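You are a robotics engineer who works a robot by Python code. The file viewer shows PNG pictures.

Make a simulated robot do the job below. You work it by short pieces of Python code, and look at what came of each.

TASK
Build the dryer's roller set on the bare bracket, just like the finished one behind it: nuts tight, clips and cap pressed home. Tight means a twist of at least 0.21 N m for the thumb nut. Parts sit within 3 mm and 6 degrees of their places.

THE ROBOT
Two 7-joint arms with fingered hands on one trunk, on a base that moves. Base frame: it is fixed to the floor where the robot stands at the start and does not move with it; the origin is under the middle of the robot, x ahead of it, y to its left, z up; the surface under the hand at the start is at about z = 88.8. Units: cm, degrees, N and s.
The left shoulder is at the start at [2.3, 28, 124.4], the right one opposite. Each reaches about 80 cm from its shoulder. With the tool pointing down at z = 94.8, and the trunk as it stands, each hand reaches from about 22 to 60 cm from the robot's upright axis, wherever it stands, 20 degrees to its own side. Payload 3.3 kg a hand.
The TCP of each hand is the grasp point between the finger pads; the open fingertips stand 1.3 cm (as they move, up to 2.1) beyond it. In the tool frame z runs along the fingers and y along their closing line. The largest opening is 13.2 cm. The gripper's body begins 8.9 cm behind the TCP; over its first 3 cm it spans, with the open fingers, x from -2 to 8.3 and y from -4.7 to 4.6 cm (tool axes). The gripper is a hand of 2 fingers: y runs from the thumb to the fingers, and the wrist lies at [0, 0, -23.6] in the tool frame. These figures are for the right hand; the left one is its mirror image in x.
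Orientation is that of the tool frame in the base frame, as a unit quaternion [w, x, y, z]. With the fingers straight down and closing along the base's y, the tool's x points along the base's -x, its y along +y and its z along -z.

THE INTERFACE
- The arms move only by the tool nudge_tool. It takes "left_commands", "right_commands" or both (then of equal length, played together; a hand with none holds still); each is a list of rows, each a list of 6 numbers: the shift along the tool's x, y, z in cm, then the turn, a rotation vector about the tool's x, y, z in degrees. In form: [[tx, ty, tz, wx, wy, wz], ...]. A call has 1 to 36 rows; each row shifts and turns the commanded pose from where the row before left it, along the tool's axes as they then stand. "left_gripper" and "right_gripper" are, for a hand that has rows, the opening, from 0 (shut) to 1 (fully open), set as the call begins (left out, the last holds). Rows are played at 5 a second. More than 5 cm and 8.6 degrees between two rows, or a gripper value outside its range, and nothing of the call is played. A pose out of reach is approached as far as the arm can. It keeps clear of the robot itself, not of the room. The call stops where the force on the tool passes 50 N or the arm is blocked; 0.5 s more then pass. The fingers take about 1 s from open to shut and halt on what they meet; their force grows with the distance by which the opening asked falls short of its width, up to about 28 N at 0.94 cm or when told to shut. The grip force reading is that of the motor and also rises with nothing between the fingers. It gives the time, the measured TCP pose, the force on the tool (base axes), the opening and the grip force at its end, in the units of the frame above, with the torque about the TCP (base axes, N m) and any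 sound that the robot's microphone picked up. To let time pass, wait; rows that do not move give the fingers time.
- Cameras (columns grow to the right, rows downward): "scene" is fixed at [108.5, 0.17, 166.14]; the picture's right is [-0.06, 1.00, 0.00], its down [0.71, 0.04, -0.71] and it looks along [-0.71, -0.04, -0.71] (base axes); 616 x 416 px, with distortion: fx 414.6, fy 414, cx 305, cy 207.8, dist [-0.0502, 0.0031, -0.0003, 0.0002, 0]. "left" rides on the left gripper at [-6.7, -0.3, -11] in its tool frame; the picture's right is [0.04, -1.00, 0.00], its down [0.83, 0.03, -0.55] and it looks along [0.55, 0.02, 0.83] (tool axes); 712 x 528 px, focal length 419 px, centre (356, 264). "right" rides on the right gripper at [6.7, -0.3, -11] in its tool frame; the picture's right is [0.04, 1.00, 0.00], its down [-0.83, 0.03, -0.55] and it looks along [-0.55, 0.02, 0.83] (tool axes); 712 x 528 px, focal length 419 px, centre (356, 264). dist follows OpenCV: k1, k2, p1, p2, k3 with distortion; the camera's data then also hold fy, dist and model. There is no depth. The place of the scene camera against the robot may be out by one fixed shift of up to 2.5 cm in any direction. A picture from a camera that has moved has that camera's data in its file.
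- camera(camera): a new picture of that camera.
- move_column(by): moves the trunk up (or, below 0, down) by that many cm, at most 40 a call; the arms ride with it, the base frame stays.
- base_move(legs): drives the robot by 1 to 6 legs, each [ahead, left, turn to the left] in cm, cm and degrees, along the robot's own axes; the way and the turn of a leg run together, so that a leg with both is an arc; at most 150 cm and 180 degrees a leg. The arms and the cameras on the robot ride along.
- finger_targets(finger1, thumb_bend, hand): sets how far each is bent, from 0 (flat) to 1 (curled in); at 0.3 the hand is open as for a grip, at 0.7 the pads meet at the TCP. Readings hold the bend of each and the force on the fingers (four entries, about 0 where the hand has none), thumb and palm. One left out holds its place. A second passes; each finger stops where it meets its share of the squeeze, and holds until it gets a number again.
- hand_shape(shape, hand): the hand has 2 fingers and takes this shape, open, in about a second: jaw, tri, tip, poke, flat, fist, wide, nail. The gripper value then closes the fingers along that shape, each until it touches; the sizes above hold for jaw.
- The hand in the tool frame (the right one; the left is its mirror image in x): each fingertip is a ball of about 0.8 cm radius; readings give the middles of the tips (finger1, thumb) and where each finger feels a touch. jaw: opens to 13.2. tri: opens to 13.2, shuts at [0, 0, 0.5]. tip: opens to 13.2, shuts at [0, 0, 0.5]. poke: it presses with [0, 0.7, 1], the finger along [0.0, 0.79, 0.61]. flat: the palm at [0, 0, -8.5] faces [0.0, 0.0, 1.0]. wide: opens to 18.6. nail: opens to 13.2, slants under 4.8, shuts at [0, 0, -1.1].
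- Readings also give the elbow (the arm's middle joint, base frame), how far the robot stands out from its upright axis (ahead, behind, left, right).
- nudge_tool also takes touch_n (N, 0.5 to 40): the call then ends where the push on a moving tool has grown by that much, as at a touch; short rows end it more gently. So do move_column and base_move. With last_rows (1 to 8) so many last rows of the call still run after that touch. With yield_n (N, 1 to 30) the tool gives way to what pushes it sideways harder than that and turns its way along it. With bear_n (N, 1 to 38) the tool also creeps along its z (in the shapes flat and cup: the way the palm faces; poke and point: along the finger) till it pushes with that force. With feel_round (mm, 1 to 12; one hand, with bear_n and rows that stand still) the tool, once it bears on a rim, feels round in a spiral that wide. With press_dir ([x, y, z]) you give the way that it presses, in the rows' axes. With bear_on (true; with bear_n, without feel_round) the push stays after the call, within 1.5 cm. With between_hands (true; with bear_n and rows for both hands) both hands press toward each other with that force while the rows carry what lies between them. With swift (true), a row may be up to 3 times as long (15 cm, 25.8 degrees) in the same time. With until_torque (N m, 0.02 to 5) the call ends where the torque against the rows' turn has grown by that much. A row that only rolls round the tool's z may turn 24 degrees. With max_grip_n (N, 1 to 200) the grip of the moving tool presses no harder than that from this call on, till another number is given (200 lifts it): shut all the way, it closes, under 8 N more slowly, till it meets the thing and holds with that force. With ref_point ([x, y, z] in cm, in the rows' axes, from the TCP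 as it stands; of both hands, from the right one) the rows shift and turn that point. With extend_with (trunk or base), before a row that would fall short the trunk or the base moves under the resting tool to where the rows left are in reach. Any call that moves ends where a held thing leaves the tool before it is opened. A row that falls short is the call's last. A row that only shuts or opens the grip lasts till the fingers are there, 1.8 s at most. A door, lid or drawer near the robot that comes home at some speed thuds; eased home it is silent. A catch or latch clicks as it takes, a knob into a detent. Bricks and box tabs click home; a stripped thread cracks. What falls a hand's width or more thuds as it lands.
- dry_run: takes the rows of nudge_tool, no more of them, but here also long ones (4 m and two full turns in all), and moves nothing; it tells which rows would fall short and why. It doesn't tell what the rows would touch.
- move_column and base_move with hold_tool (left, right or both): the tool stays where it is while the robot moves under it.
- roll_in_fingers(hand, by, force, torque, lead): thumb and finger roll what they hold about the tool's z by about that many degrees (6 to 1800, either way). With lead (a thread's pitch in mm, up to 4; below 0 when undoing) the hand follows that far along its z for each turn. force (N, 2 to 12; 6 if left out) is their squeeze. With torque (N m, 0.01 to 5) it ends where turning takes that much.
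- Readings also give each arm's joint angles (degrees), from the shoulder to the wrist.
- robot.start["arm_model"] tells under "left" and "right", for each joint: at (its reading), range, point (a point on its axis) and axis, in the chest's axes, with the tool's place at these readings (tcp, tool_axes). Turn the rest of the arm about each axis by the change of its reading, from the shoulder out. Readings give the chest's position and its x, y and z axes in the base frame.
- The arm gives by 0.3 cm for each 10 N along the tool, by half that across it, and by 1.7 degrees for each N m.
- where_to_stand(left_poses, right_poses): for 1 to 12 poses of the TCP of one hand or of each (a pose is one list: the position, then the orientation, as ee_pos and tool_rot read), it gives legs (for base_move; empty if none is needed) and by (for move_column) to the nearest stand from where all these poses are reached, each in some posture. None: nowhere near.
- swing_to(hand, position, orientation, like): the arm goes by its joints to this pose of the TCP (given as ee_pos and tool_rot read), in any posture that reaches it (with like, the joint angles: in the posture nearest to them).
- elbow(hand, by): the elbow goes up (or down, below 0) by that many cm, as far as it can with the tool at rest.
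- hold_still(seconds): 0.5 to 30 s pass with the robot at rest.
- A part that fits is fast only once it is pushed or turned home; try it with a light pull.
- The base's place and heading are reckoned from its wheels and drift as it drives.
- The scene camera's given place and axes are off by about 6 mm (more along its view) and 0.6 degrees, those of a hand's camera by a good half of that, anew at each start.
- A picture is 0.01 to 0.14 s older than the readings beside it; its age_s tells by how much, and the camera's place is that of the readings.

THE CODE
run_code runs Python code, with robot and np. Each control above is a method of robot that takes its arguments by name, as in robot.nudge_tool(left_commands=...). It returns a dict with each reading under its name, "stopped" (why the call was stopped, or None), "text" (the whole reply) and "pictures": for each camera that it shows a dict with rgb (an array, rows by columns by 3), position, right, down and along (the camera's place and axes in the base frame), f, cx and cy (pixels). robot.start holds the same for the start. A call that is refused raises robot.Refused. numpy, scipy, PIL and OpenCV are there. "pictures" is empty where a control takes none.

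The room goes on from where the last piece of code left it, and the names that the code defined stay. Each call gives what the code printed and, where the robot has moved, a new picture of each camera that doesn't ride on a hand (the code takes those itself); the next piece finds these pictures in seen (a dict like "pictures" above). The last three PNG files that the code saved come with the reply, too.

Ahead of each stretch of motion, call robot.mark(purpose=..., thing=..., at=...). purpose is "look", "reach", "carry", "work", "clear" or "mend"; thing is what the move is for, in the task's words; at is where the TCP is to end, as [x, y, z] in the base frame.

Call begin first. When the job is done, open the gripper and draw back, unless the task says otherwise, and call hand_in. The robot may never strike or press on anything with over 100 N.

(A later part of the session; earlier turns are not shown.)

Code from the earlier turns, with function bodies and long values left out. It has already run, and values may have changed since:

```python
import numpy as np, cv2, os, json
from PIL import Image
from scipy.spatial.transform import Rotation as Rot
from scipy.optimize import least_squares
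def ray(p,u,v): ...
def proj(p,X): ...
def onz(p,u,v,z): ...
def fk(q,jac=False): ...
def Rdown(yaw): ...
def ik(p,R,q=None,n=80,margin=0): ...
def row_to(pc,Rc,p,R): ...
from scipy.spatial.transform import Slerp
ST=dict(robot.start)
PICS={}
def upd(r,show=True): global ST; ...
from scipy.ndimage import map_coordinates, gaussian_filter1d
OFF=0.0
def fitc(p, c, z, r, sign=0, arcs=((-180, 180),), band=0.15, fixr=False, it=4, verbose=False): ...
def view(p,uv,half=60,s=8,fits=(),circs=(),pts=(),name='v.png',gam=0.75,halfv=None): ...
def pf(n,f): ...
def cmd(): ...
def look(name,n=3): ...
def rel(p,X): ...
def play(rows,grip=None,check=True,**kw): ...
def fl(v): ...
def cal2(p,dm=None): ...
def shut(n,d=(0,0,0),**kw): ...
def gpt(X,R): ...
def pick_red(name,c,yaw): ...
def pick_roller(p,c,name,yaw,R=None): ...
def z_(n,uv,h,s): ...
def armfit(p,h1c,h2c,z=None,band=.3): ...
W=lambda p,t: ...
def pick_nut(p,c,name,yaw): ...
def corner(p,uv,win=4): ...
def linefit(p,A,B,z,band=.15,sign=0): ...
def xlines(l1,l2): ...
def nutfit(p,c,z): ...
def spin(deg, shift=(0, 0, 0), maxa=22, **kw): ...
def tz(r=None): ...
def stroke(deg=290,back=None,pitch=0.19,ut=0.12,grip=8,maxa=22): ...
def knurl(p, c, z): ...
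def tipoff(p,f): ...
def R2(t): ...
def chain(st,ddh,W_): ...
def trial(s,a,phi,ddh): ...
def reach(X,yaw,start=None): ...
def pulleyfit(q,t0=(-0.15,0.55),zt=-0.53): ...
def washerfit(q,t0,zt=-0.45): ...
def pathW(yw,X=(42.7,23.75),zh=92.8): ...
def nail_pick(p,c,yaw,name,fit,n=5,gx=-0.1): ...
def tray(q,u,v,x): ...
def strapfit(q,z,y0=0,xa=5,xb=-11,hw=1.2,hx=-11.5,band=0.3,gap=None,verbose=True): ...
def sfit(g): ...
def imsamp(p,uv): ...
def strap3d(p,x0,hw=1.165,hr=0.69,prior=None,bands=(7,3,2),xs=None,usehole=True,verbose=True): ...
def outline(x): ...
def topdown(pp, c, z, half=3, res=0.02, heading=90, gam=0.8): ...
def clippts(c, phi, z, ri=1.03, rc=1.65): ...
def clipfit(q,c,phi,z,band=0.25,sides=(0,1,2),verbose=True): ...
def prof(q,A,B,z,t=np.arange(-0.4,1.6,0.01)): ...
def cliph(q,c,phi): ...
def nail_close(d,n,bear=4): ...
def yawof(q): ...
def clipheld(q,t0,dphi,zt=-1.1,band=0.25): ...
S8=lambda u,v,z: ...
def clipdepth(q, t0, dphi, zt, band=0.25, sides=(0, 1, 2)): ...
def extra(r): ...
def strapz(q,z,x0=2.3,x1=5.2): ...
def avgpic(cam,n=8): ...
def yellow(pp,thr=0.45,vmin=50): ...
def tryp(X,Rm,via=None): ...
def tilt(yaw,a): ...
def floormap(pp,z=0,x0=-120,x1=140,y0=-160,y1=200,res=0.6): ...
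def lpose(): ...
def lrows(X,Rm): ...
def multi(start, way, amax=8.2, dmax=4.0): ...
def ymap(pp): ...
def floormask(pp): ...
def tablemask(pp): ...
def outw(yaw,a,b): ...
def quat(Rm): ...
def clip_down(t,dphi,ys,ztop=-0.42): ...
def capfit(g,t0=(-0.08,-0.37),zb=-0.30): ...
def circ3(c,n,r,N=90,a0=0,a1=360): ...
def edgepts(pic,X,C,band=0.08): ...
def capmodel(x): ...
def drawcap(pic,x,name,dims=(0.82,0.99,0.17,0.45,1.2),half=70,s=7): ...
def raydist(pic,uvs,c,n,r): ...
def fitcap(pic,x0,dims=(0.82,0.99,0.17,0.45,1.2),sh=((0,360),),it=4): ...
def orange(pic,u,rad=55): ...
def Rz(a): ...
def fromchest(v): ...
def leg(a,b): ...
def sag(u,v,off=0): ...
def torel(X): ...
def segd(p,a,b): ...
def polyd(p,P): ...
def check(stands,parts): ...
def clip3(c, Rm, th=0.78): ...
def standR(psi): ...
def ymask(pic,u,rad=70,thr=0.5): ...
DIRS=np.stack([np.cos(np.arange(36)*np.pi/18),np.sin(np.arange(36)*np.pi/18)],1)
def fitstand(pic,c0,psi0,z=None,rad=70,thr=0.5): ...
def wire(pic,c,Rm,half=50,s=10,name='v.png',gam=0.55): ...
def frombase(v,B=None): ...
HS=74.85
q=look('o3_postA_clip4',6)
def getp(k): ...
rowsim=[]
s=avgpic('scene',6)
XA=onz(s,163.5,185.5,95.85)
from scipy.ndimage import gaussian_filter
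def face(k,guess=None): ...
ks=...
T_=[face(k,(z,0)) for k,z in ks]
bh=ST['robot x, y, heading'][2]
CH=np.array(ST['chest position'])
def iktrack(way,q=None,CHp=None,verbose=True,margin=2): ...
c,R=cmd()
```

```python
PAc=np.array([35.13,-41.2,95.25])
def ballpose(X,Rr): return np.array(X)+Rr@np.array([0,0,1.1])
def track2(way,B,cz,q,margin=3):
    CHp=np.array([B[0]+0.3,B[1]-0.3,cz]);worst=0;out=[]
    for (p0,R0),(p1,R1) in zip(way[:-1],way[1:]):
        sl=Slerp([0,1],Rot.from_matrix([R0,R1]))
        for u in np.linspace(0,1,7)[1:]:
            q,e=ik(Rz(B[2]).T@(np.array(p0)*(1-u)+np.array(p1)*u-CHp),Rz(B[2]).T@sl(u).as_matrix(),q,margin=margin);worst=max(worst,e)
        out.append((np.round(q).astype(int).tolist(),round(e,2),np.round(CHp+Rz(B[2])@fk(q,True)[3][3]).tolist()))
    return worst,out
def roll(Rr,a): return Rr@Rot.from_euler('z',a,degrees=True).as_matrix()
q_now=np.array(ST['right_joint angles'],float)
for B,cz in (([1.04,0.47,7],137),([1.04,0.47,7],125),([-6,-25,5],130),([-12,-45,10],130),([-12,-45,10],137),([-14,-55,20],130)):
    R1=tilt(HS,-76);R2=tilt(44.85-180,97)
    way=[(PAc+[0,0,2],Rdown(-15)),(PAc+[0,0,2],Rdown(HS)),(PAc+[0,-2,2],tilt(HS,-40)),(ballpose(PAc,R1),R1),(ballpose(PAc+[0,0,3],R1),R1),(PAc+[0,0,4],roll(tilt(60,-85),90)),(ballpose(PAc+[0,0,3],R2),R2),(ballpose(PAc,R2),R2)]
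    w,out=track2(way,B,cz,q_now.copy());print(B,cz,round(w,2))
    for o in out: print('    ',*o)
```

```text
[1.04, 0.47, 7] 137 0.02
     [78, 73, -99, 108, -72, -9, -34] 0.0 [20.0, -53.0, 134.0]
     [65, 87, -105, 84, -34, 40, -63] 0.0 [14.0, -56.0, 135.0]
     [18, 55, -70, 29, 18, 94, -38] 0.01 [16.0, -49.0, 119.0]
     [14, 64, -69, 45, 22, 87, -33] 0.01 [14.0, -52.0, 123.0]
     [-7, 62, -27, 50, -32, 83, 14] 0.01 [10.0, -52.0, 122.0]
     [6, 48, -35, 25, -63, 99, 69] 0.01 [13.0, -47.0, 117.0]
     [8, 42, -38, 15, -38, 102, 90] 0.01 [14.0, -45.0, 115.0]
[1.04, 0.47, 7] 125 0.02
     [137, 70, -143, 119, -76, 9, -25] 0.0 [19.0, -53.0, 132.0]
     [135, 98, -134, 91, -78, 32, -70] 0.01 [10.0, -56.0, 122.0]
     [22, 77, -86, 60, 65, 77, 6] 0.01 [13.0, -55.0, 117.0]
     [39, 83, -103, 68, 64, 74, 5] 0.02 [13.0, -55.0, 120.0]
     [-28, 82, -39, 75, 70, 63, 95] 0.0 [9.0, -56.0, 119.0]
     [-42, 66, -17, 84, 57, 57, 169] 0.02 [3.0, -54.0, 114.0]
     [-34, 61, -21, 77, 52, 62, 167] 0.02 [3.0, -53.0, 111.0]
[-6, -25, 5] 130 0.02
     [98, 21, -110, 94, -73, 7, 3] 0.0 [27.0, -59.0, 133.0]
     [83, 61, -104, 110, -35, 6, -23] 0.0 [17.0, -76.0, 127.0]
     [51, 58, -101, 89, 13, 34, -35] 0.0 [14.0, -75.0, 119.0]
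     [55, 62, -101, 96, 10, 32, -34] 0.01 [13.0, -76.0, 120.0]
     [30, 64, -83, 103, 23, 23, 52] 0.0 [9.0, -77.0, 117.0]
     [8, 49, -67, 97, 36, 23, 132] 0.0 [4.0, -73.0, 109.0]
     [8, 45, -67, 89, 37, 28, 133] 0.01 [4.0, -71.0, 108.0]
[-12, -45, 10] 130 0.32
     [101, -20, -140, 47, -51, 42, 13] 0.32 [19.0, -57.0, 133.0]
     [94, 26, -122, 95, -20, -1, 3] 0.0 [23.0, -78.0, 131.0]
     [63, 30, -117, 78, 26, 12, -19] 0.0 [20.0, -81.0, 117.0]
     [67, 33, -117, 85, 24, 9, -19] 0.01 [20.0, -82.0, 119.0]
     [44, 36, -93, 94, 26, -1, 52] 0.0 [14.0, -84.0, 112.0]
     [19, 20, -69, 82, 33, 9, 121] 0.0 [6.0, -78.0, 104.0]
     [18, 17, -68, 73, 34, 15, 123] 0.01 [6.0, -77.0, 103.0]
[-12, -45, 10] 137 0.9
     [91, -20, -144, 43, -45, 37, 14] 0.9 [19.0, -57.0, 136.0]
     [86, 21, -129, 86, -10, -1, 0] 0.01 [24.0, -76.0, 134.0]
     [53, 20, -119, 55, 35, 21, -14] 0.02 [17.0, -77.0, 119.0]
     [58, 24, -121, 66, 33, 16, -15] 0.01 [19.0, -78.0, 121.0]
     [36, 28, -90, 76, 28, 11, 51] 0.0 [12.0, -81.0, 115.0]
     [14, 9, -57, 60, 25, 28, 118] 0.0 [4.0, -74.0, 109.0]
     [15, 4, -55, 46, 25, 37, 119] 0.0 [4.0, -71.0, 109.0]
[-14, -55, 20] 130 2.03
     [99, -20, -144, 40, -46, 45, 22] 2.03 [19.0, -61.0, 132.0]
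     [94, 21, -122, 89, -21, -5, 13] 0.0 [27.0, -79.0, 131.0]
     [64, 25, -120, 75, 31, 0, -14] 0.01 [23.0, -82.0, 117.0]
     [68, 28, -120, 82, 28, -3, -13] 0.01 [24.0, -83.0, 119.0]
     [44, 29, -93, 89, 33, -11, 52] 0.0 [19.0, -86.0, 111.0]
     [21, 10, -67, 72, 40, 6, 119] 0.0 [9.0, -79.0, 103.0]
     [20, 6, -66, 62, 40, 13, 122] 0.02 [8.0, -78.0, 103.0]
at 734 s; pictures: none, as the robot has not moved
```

```python
t,dphi,fh=clipdepth(q,rel(q,[35.13,-41.2,95.48]),-94,rel(q,[35.13,-41.2,95.48])[2],band=0.1)
fh=fitc(q,[35.13,-41.2],95.48,0.628,band=0.1,sign=1,fixr=True,arcs=((-100,100),));fh,phi=clipfit(q,fh['c'],yawof(q)+dphi+360,95.48,band=0.08)
ft=fitc(q,[35.13,-41.2],95.85,0.35,band=0.12,sign=1);pf('tip',ft);PHI0=phi
R1=tilt(HS,-76);R2=tilt(HS-30-180,101)
for dz in (0,4,7):
    Z=np.array([0,0,dz]);c,R=cmd()
    way=[(PAc+[0,0,2.3]+Z,Rdown(40)),(PAc+[0,0,1]+Z,Rdown(100)),(PAc+[0,0,1]+Z,Rdown(HS)),(ballpose(PAc+[0,0,2.5],tilt(HS,-40))+Z,tilt(HS,-40)),(ballpose(PAc+[0,0,2.5],R1)+Z,R1),(ballpose(PAc,R1)+Z,R1),(ballpose(PAc+[0,0,5],R1)+Z,R1),(ballpose(PAc+[0,0,6.3],roll(tilt(HS-15,-85),90))+Z,roll(tilt(HS-15,-85),90)),(ballpose(PAc+[0,0,4],R2)+Z,R2),(ballpose(PAc,R2)+Z,R2)]
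    rows=[];pc,Rc=c,R
    for pp_,RR_ in way: rows.append(row_to(pc,Rc,pp_,RR_));pc,Rc=pp_,RR_
    print(dz,robot.dry_run(right_commands=rows)['text'])
    w,out=track2([(c,R)]+[(a-Z,b) for a,b in way],[1.04,0.47,7],137-dz,q_now.copy())
    for o in out[4:]: print('    ',*o)
```

```text
clip top [-0.04  0.06  1.6 ] dphi -94.9 ri [1.04 1.07 1.09] r 0.644 inl 0.87
hole [ 35.11 -41.18  95.48] rel [-0.12  0.07  1.75] r 0.652 inl 0.88 phi [250.6 250.7 250.6] ri [1.06 1.08 1.11]
tip [ 35.1  -41.18  95.85] r 0.342 inl 0.81
0 every row is in reach
right fingertips at the last pose, as now bent (base frame): [[37.0, -43.0, 95.2], [33.2, -39.2, 95.2]]
     [14, 62, -69, 42, 26, 88, -29] 0.0 [14.0, -51.0, 122.0]
     [17, 54, -69, 27, 21, 95, -35] 0.01 [16.0, -49.0, 119.0]
     [13, 68, -69, 51, 29, 84, -26] 0.0 [14.0, -53.0, 125.0]
     [-20, 64, -16, 64, -14, 76, 32] 0.01 [7.0, -53.0, 123.0]
     [-3, 48, -21, 35, -51, 94, 82] 0.01 [11.0, -48.0, 117.0]
     [7, 37, -31, 12, -12, 105, 114] 0.02 [14.0, -43.0, 113.0]
4 every row is in reach
right fingertips at the last pose, as now bent (base frame): [[37.0, -43.0, 99.2], [33.2, -39.2, 99.2]]
     [13, 70, -71, 52, 43, 83, -14] 0.0 [13.0, -53.0, 121.0]
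     [13, 63, -69, 44, 39, 87, -17] 0.02 [14.0, -52.0, 118.0]
     [14, 75, -73, 59, 45, 80, -12] 0.02 [13.0, -54.0, 123.0]
     [-33, 70, -16, 74, 23, 71, 61] 0.0 [6.0, -55.0, 123.0]
     [-28, 47, 4, 66, -16, 77, 119] 0.0 [2.0, -49.0, 114.0]
     [-17, 45, -10, 50, -14, 85, 116] 0.0 [6.0, -48.0, 112.0]
7 every row is in reach
right fingertips at the last pose, as now bent (base frame): [[37.0, -43.0, 102.2], [33.2, -39.2, 102.2]]
     [16, 73, -77, 56, 57, 80, -1] 0.01 [13.0, -54.0, 120.0]
     [13, 68, -71, 49, 53, 84, -4] 0.01 [13.0, -53.0, 117.0]
     [21, 79, -84, 63, 59, 77, 0] 0.01 [13.0, -55.0, 122.0]
     [-33, 77, -27, 76, 50, 66, 80] 0.01 [8.0, -56.0, 122.0]
     [-35, 51, -2, 75, 20, 72, 146] 0.0 [1.0, -51.0, 113.0]
     [-25, 47, -9, 63, 17, 79, 143] 0.0 [3.0, -49.0, 111.0]
at 734 s; pictures: scene
```

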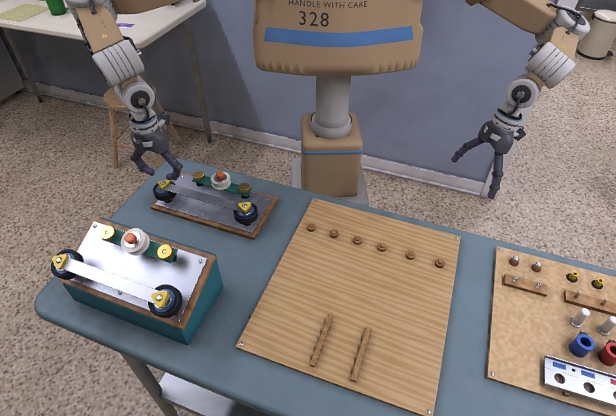

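```python
pb=getp('back_clip1s');print('table end',onz(pb,2/1.5,130/1.5,87.5),onz(pb,122/1.5,440/1.5,87.5))
robot.mark(purpose='mend',thing='yellow clip',at=fl([35.1,-41.2,95.1]))
r=upd(robot.move_column(by=-5,hold_tool='right'));extra(r);print(r['chest position'],r['left_ee_pos'],r['right_joint angles'])
c,R=cmd();PAx=np.array([35.11,-41.19]);Y1=PHI0-240+90;Rg=Rdown(Y1);Gp=np.r_[PAx,95.15]-Rg@np.array([-0.1,0.24,0])
rows=multi((c,R),[(np.r_[PAx,96.7],Rdown(45)),(np.r_[Gp[:2],96.0],Rdown(Y1-8)),(Gp,Rg)]);print(len(rows))
r=play(rows,grip=3.8/13.2);print(r['right_joint angles'],r['right_fingertips'])
g=look('g_turnA',4);t,dphi,fh=clipdepth(g,[-0.1,0.24,-0.35],-90,-0.35,band=0.12);ft=fitc(g,PAx,95.85,0.35,band=0.2,sign=0);pf('tip',ft);print(rel(g,ft['c']),g['T'],g['cmd'])
view(g,fh['uv'],half=130,s=4,fits=[fh,ft],name='v.png',halfv=100)
```

```text
table end [ 30.4  -52.42  87.5 ] [ 43.85 -56.47  87.5 ]
t 735.7 p [35.16, -41.29, 97.33] yaw -14.5 tilt 0.2 F [0.0, 0.1, -0.4] w 3.48 g 0.0 stop: None
[]
[1.39, -0.05, 132.3] [25.88, 37.2, 91.42] [82.1, 75.8, -90.5, 114.3, -83.2, -5.3, 59.8]
17
t 739.6 p [35.32, -41.19, 95.09] yaw 100.5 tilt 0.2 F [0.0, 1.0, 0.5] w 3.71 g 0.0 stop: None
[88.5, 74.1, -105.3, 111.4, -74.3, -6.5, -57.0] [[-0.02, 2.74, -1.1], [-0.01, -2.69, -1.11]]
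clip top [-0.21  0.26 -0.51] dphi -89.9 ri [1.04 1.07 1.1 ] r 0.640 inl 0.87
tip [ 35.01 -40.99  95.85] r 0.424 inl 0.77
[-0.23  0.25 -0.72] [ 35.3  -41.17  95.13] [ 35.45 -41.18  95.11]
at 740 s; pictures: scene, v.png
```

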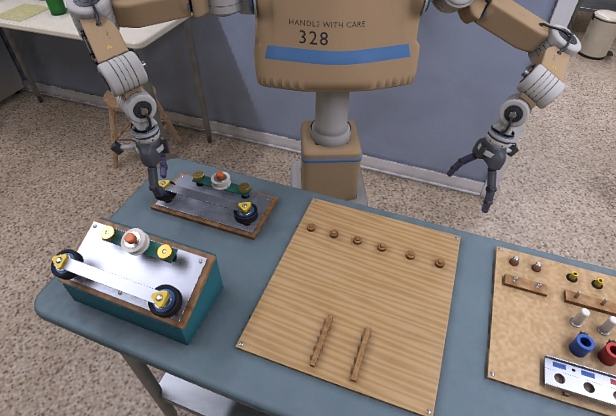

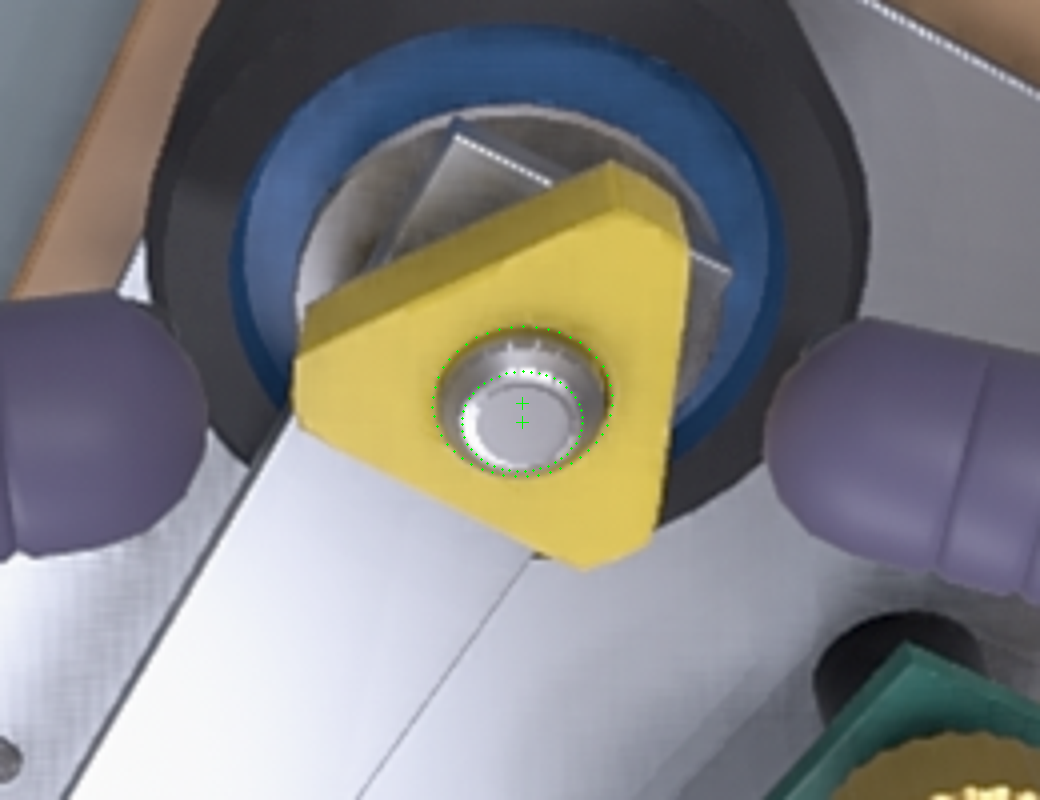

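```python
r=upd(robot.nudge_tool(right_commands=[[-0.11,0.09,0.07,0,0,0]]+[[0]*6]*7,right_gripper=0,max_grip_n=3));print(r['right_fingertips'],r['right_finger forces'],r.get('right_touch'))
g=look('c_turnA',2);t,dphi,fh=clipdepth(g,[-0.1,0.15,-0.45],-90,-0.45,band=0.12,sides=(0,2))
dA=float(yawof(g)+dphi-(HS-90));print(dA)
r=upd(robot.nudge_tool(right_commands=[[0,0,0,0,0,dA*w_] for w_ in (0.15,0.25,0.25,0.22,0.13)],ref_point=[-0.1,float(t[1]),0]));extra(r);print(r['right_finger forces'],r.get('right_touch'))
r=play([[0]*6]*2,grip=3.9/13.2);print(r['right_fingertips'])
g=look('o_turnA',4);t,dphi,fh=clipdepth(g,[-0.1,0.15,-0.45],-90,-0.45,band=0.12);ft=fitc(g,W(g,[-0.12,0.15,-0.8]),95.85,0.35,band=0.08,sign=1);pf('tip',ft);print(rel(g,ft['c']),g['T'],g['cmd'],yawof(g)+dphi)
view(g,fh['uv'],half=130,s=4,fits=[fh,ft],name='v.png',halfv=100)
```

```text
t 741.2 p [35.3, -41.38, 95.15] yaw 100.4 tilt 0.2 F [0.2, -0.6, -0.2] w 1.96 g 2.7 stop: None
[[-0.05, 1.68, -1.0], [-0.03, -2.1, -1.03]] [3.6, 0.0, 0.0, 0.0, 3.4, 0.1] [[-0.01, 1.25, -0.31], [-0.16, -1.41, -0.24]]
clip top [-0.08  0.14 -0.61] dphi -90.1 ri [1.04 1.1 ] r 0.639 inl 0.84
25.56477079489416
t 742.6 p [35.27, -41.39, 95.14] yaw 75.1 tilt 0.2 F [-0.2, -2.2, 0.5] w 1.99 g 3.5 stop: None
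[]
[3.5, 0.1, 0.1, 0.1, 3.8, 0.0] [[-0.22, 1.18, -0.26], [-0.05, -1.5, -0.34]]
t 744.0 p [35.18, -41.06, 95.11] yaw 75.1 tilt 0.1 F [-0.2, -0.2, 0.1] w 3.79 g 0.1 stop: None
[[0.03, 2.83, -1.01], [0.01, -2.73, -1.04]]
clip top [-0.01  0.12 -0.57] dphi -88.3 ri [1.06 1.06 1.09] r 0.640 inl 0.86
tip [ 35.05 -40.9   95.85] r 0.363 inl 0.56
[-0.17  0.18 -0.78] [ 35.18 -41.11  95.07] [ 35.27 -41.14  95.09] -13.128596256028686
at 744 s; pictures: scene, v.png
```

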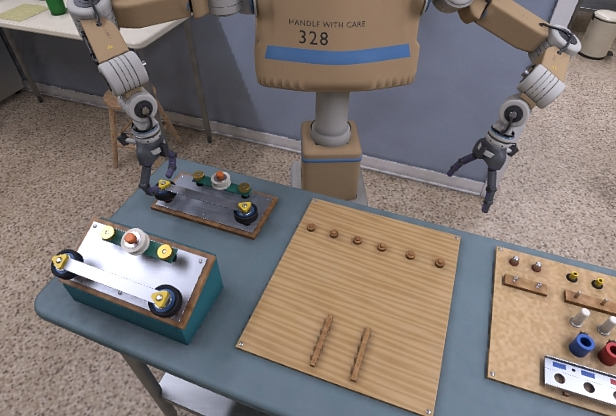

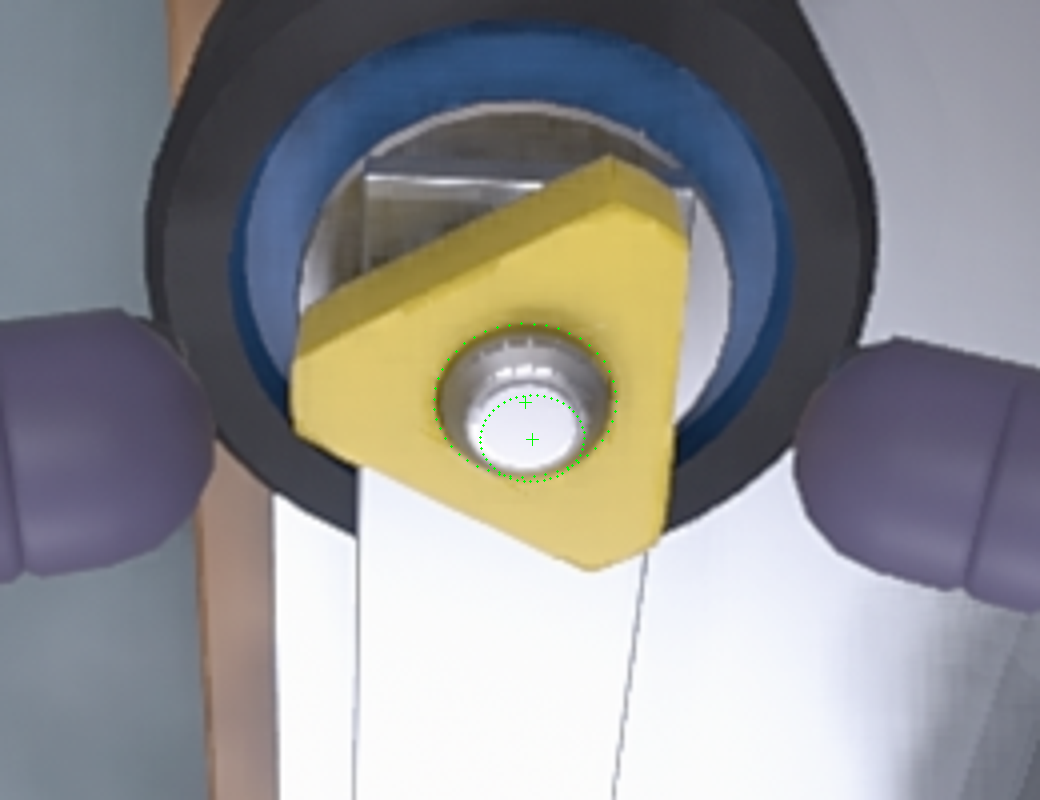

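```python
HC=W(g,[-0.1,0.13,-0.45]);YP=76.5;ey=Rdown(YP)[:,1];BC=np.r_[HC[:2]-0.2*ey[:2],95.95];print(HC,BC)
c,R=g['cmd'],g['cmdR'];R1=tilt(YP,-76)
way=[(ballpose(BC+[0,0,dz],tilt(YP,a)),tilt(YP,a)) for a,dz in ((-20,0.3),(-40,0.3),(-60,0.2),(-76,0))]
rows=multi((c,R),way);print(len(rows));r=play(rows);extra(r);print(r['right_joint angles'],r['right_elbow'],r['right_fingertips'],r['chest position'])
g=look('t_flipA',4)
def flatR(phi): e=np.array([np.cos(np.radians(phi)),np.sin(np.radians(phi)),0]);return np.stack([np.cross(e,[0,0,1]),e,[0,0,1]],1)
CC=np.r_[HC[:2],95.1];wire(g,CC,flatR(-13.1),half=130,s=4,gam=0.8);print(g['T'],g['cmd'],rel(g,CC),g['position'])
```

```text
[ 35.08 -40.98  95.52] [ 35.27 -41.03  95.95]
12
t 747.0 p [35.45, -40.09, 95.67] yaw 76.5 tilt 75.8 F [-0.1, -1.1, -1.1] w 3.8 g 0.0 stop: None
[]
[15.0, 68.2, -71.2, 50.9, 31.7, 84.8, -24.4] [13.9, -52.57, 120.23] [[0.03, 2.83, -1.01], [0.01, -2.73, -1.04]] [1.53, -0.1, 132.79]
[ 35.37 -40.06  95.65] [ 35.51 -40.02  95.68] [ 0.77  0.07 -0.8 ] [ 33.1  -51.58  92.07]
at 747 s; pictures: scene, v.png
```

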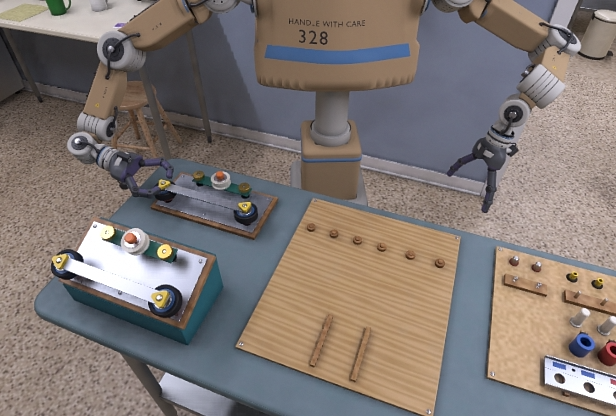

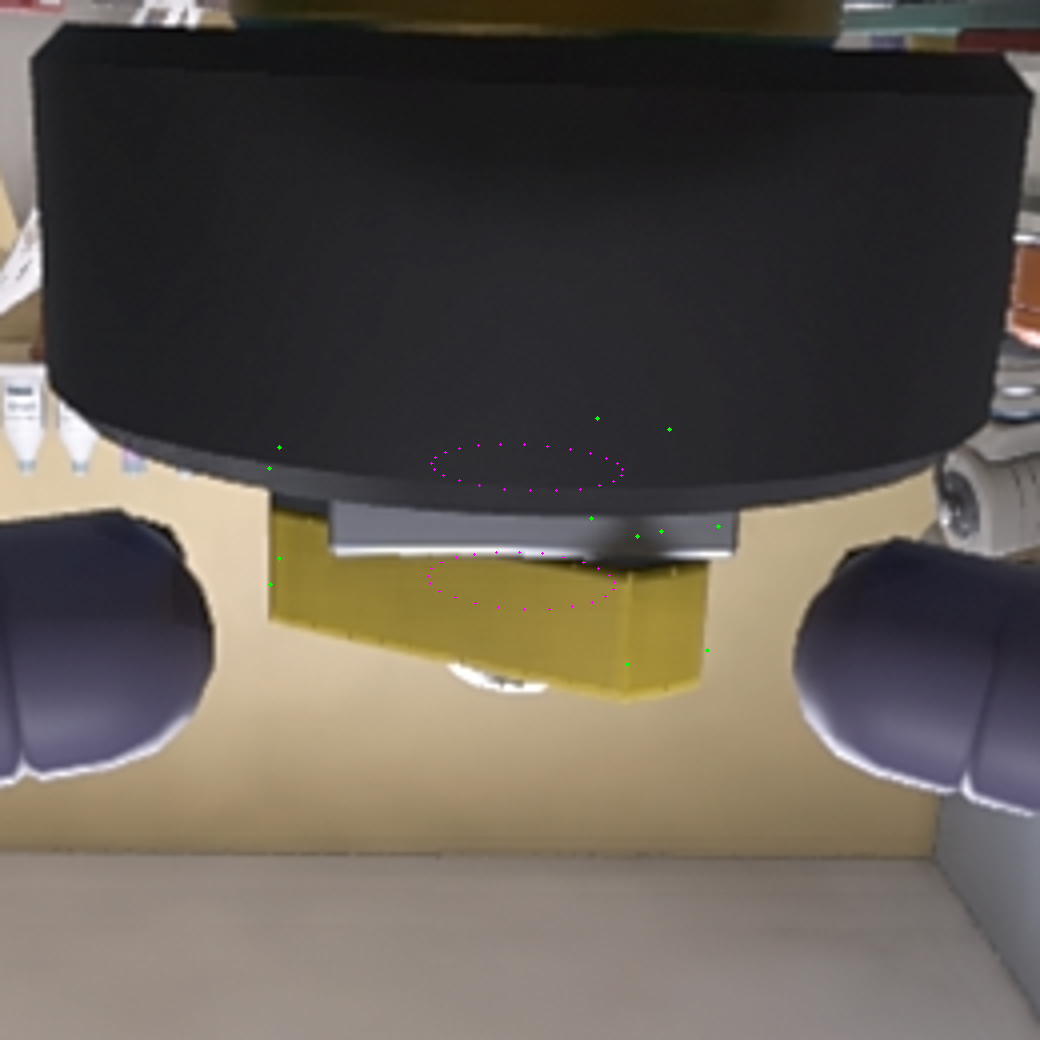

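```python
u=proj(g,CC)[0];u0,v0=int(u[0]-130),int(u[1]-130)
def uncrop(P,u0,v0,s): return (np.array(P,float)+.5)/s-.5+[u0,v0]+OFF
V=clip3(CC,flatR(-13.1));print(np.round((proj(g,V)-OFF-[u0,v0]+.5)*4-.5))
Image.fromarray((255*(g['rgb']/255.)**0.7).astype(np.uint8)).crop((u0+60,v0+110,u0+195,v0+185)).resize((1620,900),Image.BICUBIC).save('v.png')
```

```text
[[269. 468.]
 [279. 447.]
 [597. 418.]
 [669. 429.]
 [718. 526.]
 [637. 536.]
 [270. 584.]
 [279. 558.]
 [591. 518.]
 [661. 531.]
 [707. 650.]
 [627. 664.]]
at 747 s; pictures: v.png
```

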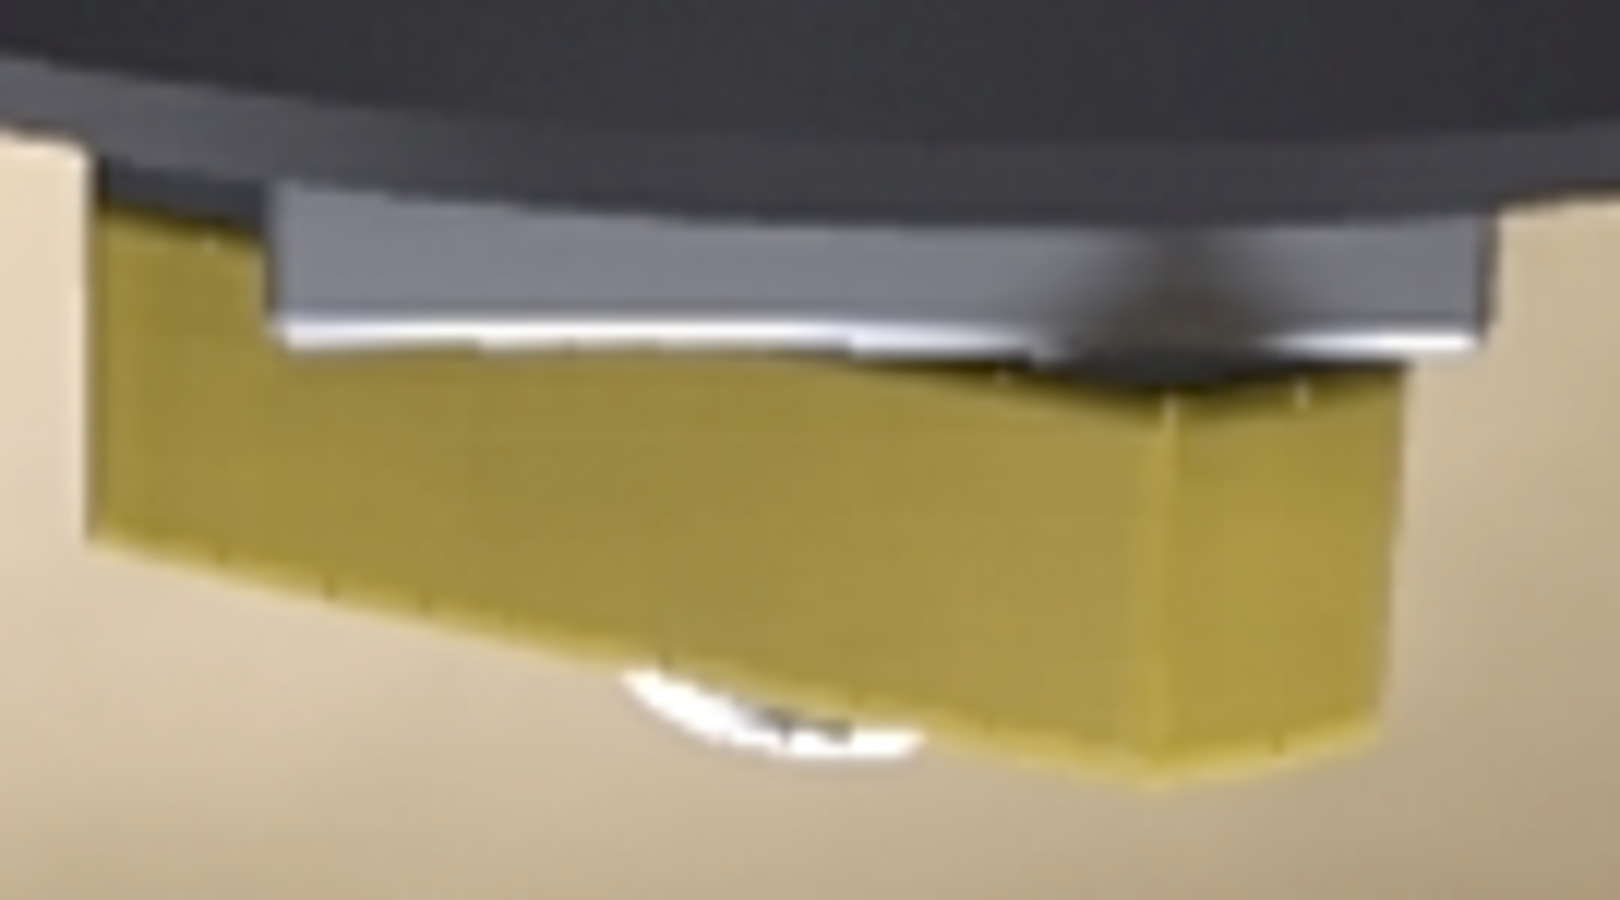

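```python
obs=uncrop([(90,542),(1155,790),(1383,735),(95,200),(1172,400),(1408,365)],u0+60,v0+110,12);idx=[6,11,10,0,5,4]
for fix in (None,-13.1):
    s_=least_squares(lambda x:np.r_[(proj(g,clip3(x[:3],flatR(x[3] if fix is None else fix),x[4])[idx])-obs).ravel(),0.001*x[3]],np.r_[CC,-13.1,0.78]);print(np.round(s_.x,2),np.round(np.sqrt(np.mean(s_.fun**2)),2),np.round(s_.x[:3]-CC,2))
CCm=s_.x[:3].copy()
L=uncrop([(32,68),(1032,95)],u0,v0,4);d1=ray(g,*L[0])[1];d2=ray(g,*L[1])[1];d1,d2=d1[:2]/np.linalg.norm(d1[:2]),d2[:2]/np.linalg.norm(d2[:2])
half=np.arccos(d1@d2)/2;m=(d1+d2)/np.linalg.norm(d1+d2)
for rr in (2.89,2.95,3.0): print(rr,np.array(g['position'])[:2]+m*rr/np.sin(half))
print('balls',[np.round(W(g,t_),2) for t_ in ST['right_fingertips']])
```

```text
[ 35.15 -40.79  95.41 -14.46   0.81] 0.31 [0.07 0.19 0.31]
[ 35.11 -40.87  95.37   0.     0.8 ] 0.44 [0.03 0.11 0.27]
2.89 [ 35.15 -41.18]
2.95 [ 35.19 -40.96]
3.0 [ 35.22 -40.78]
balls [array([ 32.39, -40.36,  95.87]), array([ 37.79, -41.68,  95.89])]
at 747 s; pictures: none, as the robot has not moved
```

```python
def ballfit(pic,side,y0):
    # silhouette of the fingertip's inner half, as a sphere at tool depth -1.07
    C=W(pic,[-0.1,y0,-1.07]);u=proj(pic,C)[0];dep=(C-np.array(pic['position']))@np.array(pic['along']);rp=0.8*419/dep
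    for it in range(4):
        A=np.radians(np.linspace(-75,75,31)+(0 if side<0 else 180));U=np.stack([np.cos(A),np.sin(A)],1);tt_=np.arange(-6,6,0.2)
        Pp=u+U[:,None,:]*(rp+tt_)[None,:,None]-OFF
        I=cv2.remap(pic['rgb'].astype(np.float32),Pp[...,0].astype(np.float32),Pp[...,1].astype(np.float32),cv2.INTER_LINEAR)
        k=np.linalg.norm(gaussian_filter1d(I,4,axis=1,order=1),axis=2).argmax(1);Q=u+U*(rp+tt_[k])[:,None]
        s_=least_squares(lambda x:np.linalg.norm(Q-x[:2],axis=1)-x[2],np.r_[u,rp],loss='cauchy',f_scale=0.7);u,rp=s_.x[:2],s_.x[2]
    o,d=ray(pic,*u);o=rel(pic,o);d=pic['TR'].T@d;X=o+d*(-1.07-o[2])/d[2];return np.round(X,2),round(rp*dep/419,2)
for pic in (g,getp('o_turnA'),getp('g_clip1t')): print(ballfit(pic,-1,-2.73),ballfit(pic,1,2.8))
```

```text
(array([-0.04, -2.85, -1.07]), np.float64(0.86)) (array([ 0.01,  2.76, -1.07]), np.float64(0.8))
(array([-0.1 , -2.86, -1.07]), np.float64(0.87)) (array([-0.04,  2.76, -1.07]), np.float64(0.82))
(array([-0.11, -2.74, -1.07]), np.float64(0.9)) (array([-0.01,  2.66, -1.07]), np.float64(0.85))
at 747 s; pictures: none, as the robot has not moved
```

```python
Bt=np.array([35.12,-40.92,95.51]);Bnow=W(g,[-0.03,0.08,-1.08]);dv=Bt-Bnow;print(dv)
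d=g['cmdR'].T@dv
r=play([[float(v) for v in d*0.6]+[0,0,0],[float(v) for v in d*0.4]+[0,0,0]]);
g2=look('g_flipA',4)
CCn=CCm.copy();wire(g2,CCn,flatR(-14),half=100,s=5,gam=0.8,name='a.png');print(W(g2,[-0.03,0.08,-1.08]),ST['right_finger forces'])
```

```text
[ 0.07  0.13 -0.43]
t 747.7 p [35.53, -39.91, 95.13] yaw 76.4 tilt 76.0 F [-0.1, -0.4, -0.4] w 3.8 g 0.0 stop: None
[ 35.13 -40.97  95.51] [0.0, 0.1, 0.1, 0.0, 0.0, 0.1]
at 748 s; pictures: scene, a.png
```

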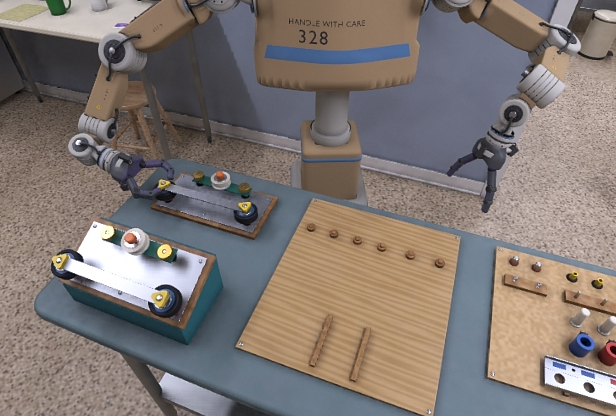

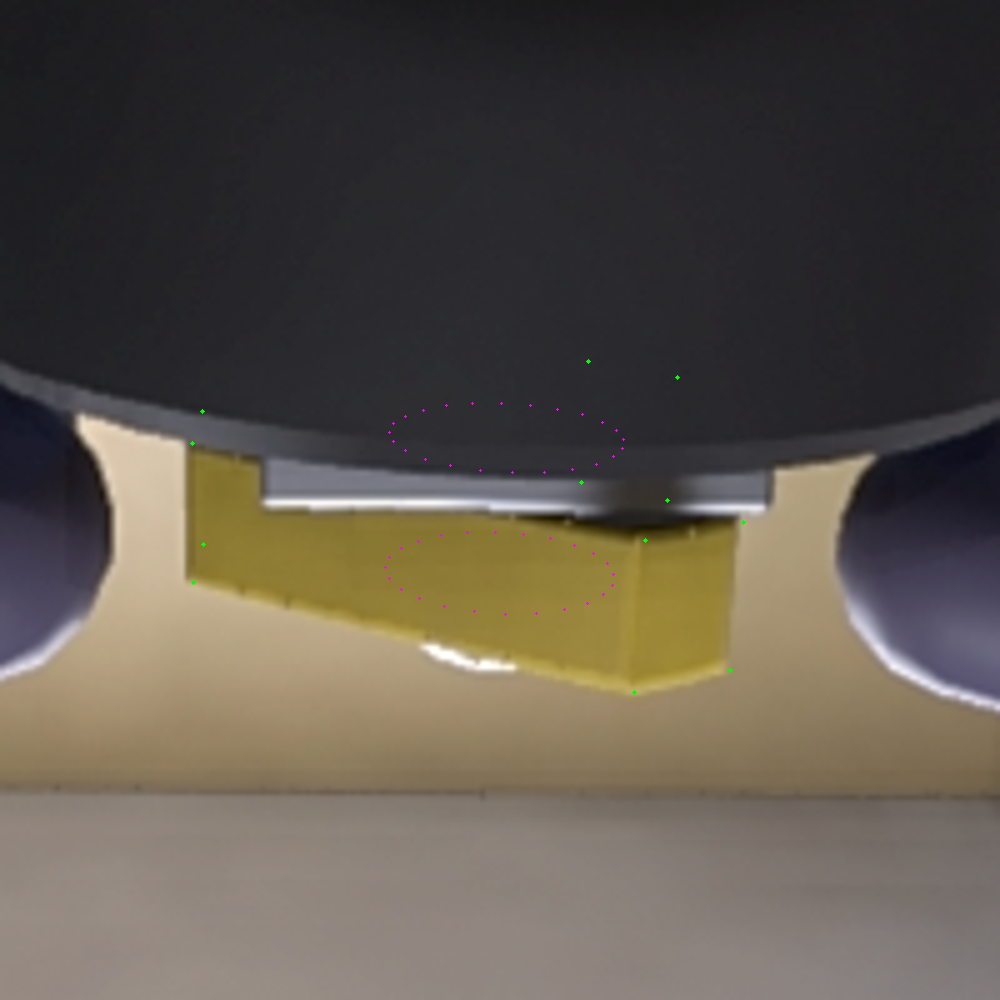

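```python
r=upd(robot.nudge_tool(right_commands=[[0]*6]*8,right_gripper=0,max_grip_n=4));extra(r);print(r['right_fingertips'],r['right_finger forces'],r.get('right_touch'))
g3=look('c_flipA',3);up=g3['cmdR'].T@np.array([0,0,1.]);print(W(g3,[-0.03,0.08,-1.08]),rel(g3,CCn))
r=play([[float(v) for v in up*0.2]+[0,0,0]]*2+[[0]*6]);extra(r);print(r['right_fingertips'],r['right_finger forces'],r.get('right_touch'))
g4=look('l_flipA',3)
Tc=rel(g3,CCn);Rc_=g3['TR'].T@flatR(-14)
wire(g3,CCn,flatR(-14),half=100,s=5,gam=0.8,name='a.png');wire(g4,W(g4,Tc),g4['TR']@Rc_,half=100,s=5,gam=0.8,name='b.png')
```

```text
t 750.2 p [35.54, -39.86, 95.13] yaw 76.4 tilt 75.9 F [-0.8, 2.0, 0.4] w 2.04 g 4.1 stop: None
[]
[[0.03, 1.68, -1.07], [-0.01, -1.99, -1.21]] [3.6, 0.1, 0.0, 0.0, 1.8, 0.0] [[0.08, 1.09, -1.18], [0.17, -1.43, -1.48]]
[ 35.11 -40.92  95.51] [ 0.09  0.09 -1.  ]
t 751.1 p [35.61, -39.76, 95.54] yaw 76.6 tilt 75.9 F [-0.7, 1.9, -0.9] w 2.03 g 3.8 stop: None
[]
[[0.03, 1.68, -1.07], [-0.01, -1.99, -1.21]] [3.6, 0.0, 0.1, 0.0, 1.6, 0.0] [[0.04, 1.11, -1.15], [0.05, -1.38, -1.45]]
at 751 s; pictures: scene, a.png, b.png
```

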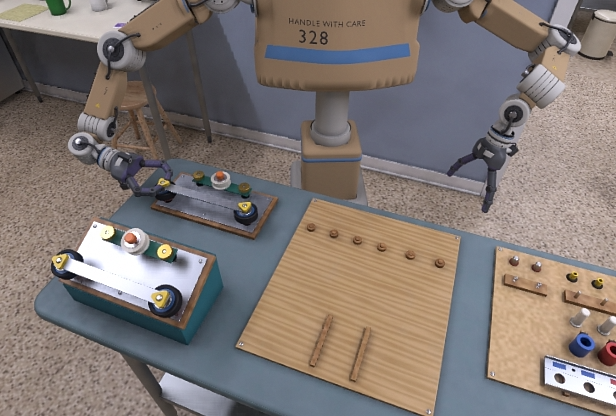

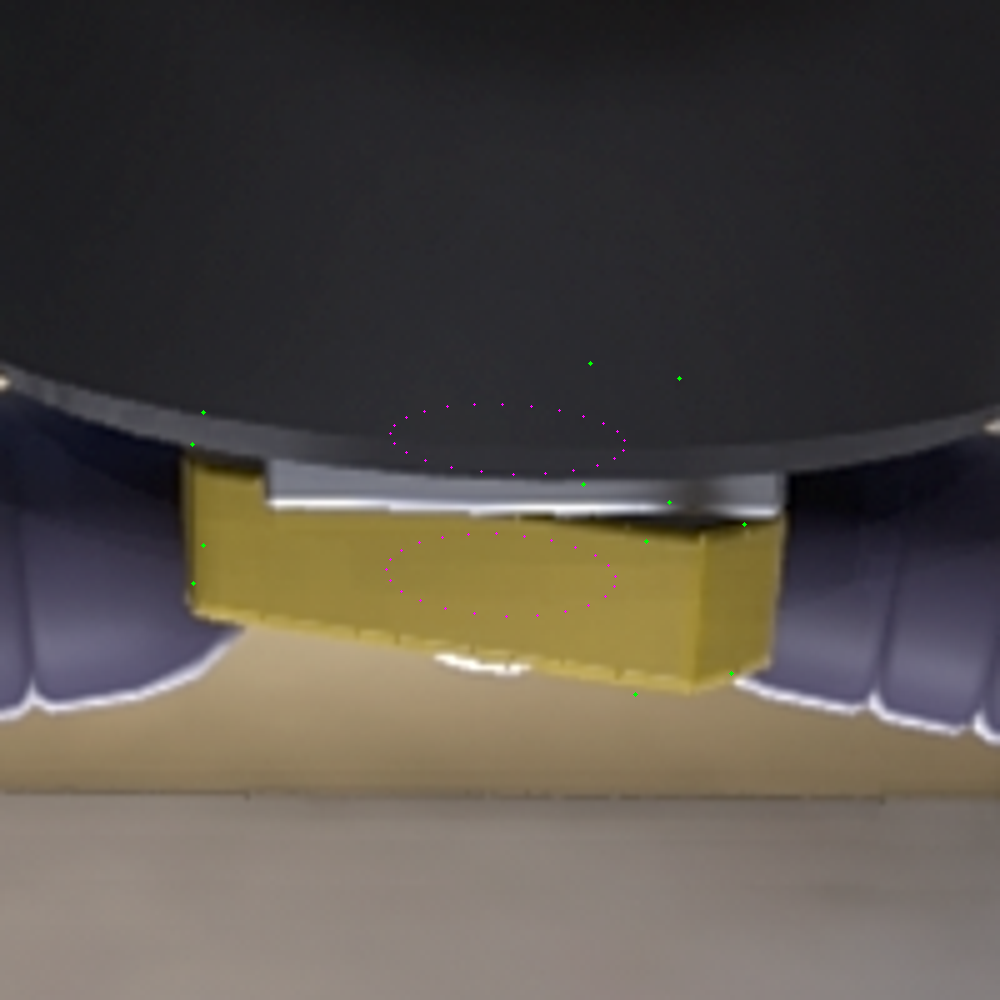

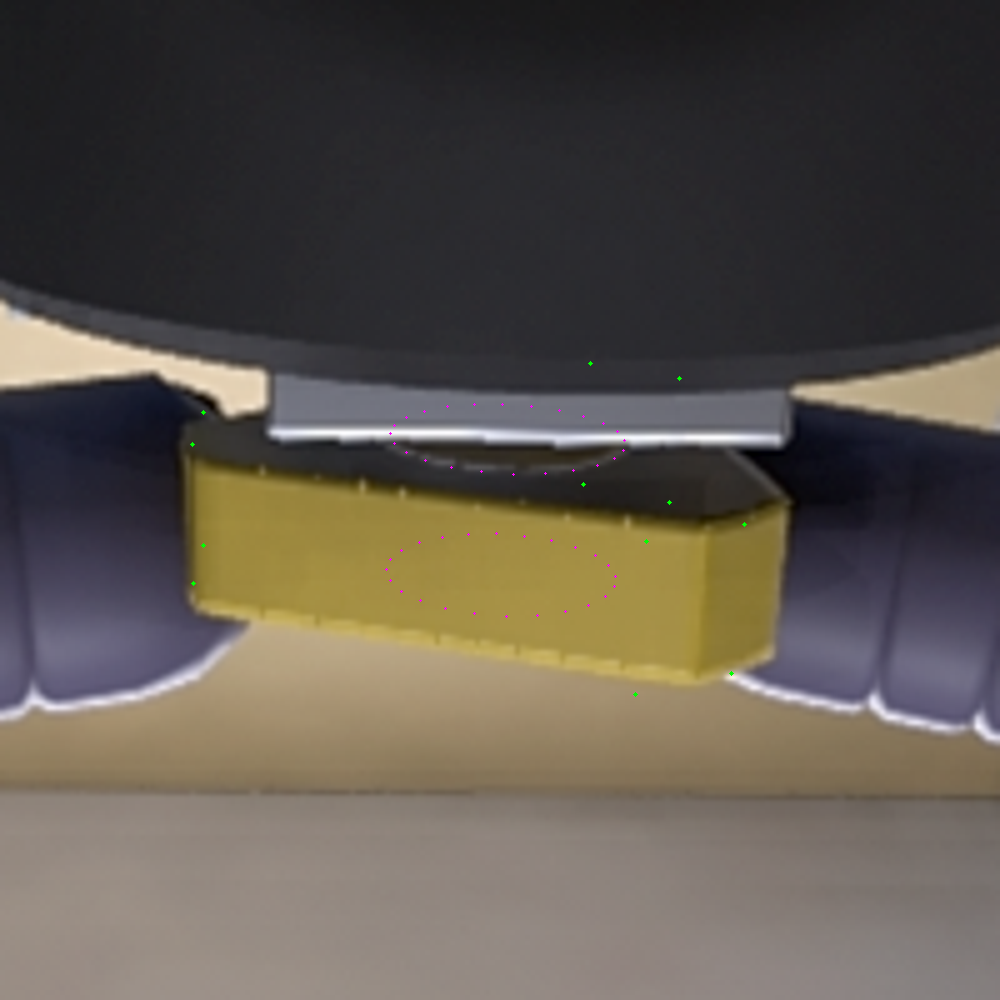

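```python
u=proj(g3,CCn)[0];u0,v0=int(u[0]-100),int(u[1]-100)
obs=uncrop([(191,612),(692,692),(772,664),(188,457),(703,535),(786,514)],u0,v0,5)
s_=least_squares(lambda x:(proj(g3,clip3(x[:3],flatR(x[3]),0.8)[idx])-obs).ravel(),np.r_[CCn,-28]);print(np.round(s_.x,2),np.round(np.sqrt(np.mean(s_.fun**2)),2),rel(g3,s_.x[:3]))
PH2=s_.x[3]
for zz in (-1.1,-1.2,-1.3):
    cam=np.array(g3['position']);dirv=s_.x[:3]-cam;Xc=cam+dirv*(zz-rel(g3,cam)[2])/(g3['TR'].T@dirv)[2]
    V=np.array([rel(g3,v) for v in clip3(Xc,flatR(PH2),0.8)]);print(zz,np.round(Xc,2),'corner vertices (top)',np.round(V[6:8],2).tolist())
```

```text
[ 35.07 -41.17  95.28 -24.25] 0.36 [ 0.26  0.06 -1.27]
-1.1 [ 35.1  -40.99  95.34] corner vertices (top) [[-0.1, -1.5, -1.77], [-0.24, -1.61, -1.22]]
-1.2 [ 35.08 -41.1   95.31] corner vertices (top) [[-0.03, -1.51, -1.87], [-0.17, -1.62, -1.32]]
-1.3 [ 35.06 -41.21  95.27] corner vertices (top) [[0.03, -1.52, -1.97], [-0.11, -1.62, -1.42]]
at 751 s; pictures: none, as the robot has not moved
```

```python
c,R=g4['cmd'],g4['cmdR'];dn=R.T@np.array([0,0,-1.])
r=play([[float(v) for v in dn*0.2]+[0,0,0]]*2)
r=play([[0]*6]*2,grip=3.5/13.2)
g5=look('o_flipA',3)
def clipside(pic,x0,name=None):
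    # near side faces of the level clip, seen from below: fit the three top corners and the two silhouette edges
    P=ymask(pic,proj(pic,x0[:3])[0],75,0.45);sel=[i for i in range(36) if DIRS[i,1]>-0.05];sup=(P@DIRS.T).max(0)[sel]+0.35
    s_=least_squares(lambda x:np.r_[(proj(pic,clip3(x[:3],flatR(x[3]),0.8))@DIRS.T).max(0)[sel]-sup,6*(x[:3]-x0[:3])@np.array(pic['along'])],x0,x_scale=[1,1,1,20]);print(np.round(s_.x,2),np.round(np.sqrt(np.mean(s_.fun**2)),2),rel(pic,s_.x[:3]))
    if name: wire(pic,s_.x[:3],flatR(s_.x[3]),half=100,s=5,gam=0.8,name=name)
    return s_.x
x5=clipside(g5,np.array([35.07,-41.17,95.28,-24.3]),'a.png');print(W(g5,[-0.03,0.08,-1.08]))
```

```text
t 751.8 p [35.44, -39.81, 95.28] yaw 76.6 tilt 75.8 F [-2.8, 2.0, 1.1] w 2.03 g 3.9 stop: None
t 753.2 p [35.6, -39.83, 95.22] yaw 76.4 tilt 75.8 F [-0.3, -0.3, 0.0] w 3.51 g 0.0 stop: None
[ 35.03 -41.    95.24 -19.43] 0.38 [ 0.22  0.2  -1.19]
[ 35.18 -40.87  95.46]
at 753 s; pictures: scene, a.png
```

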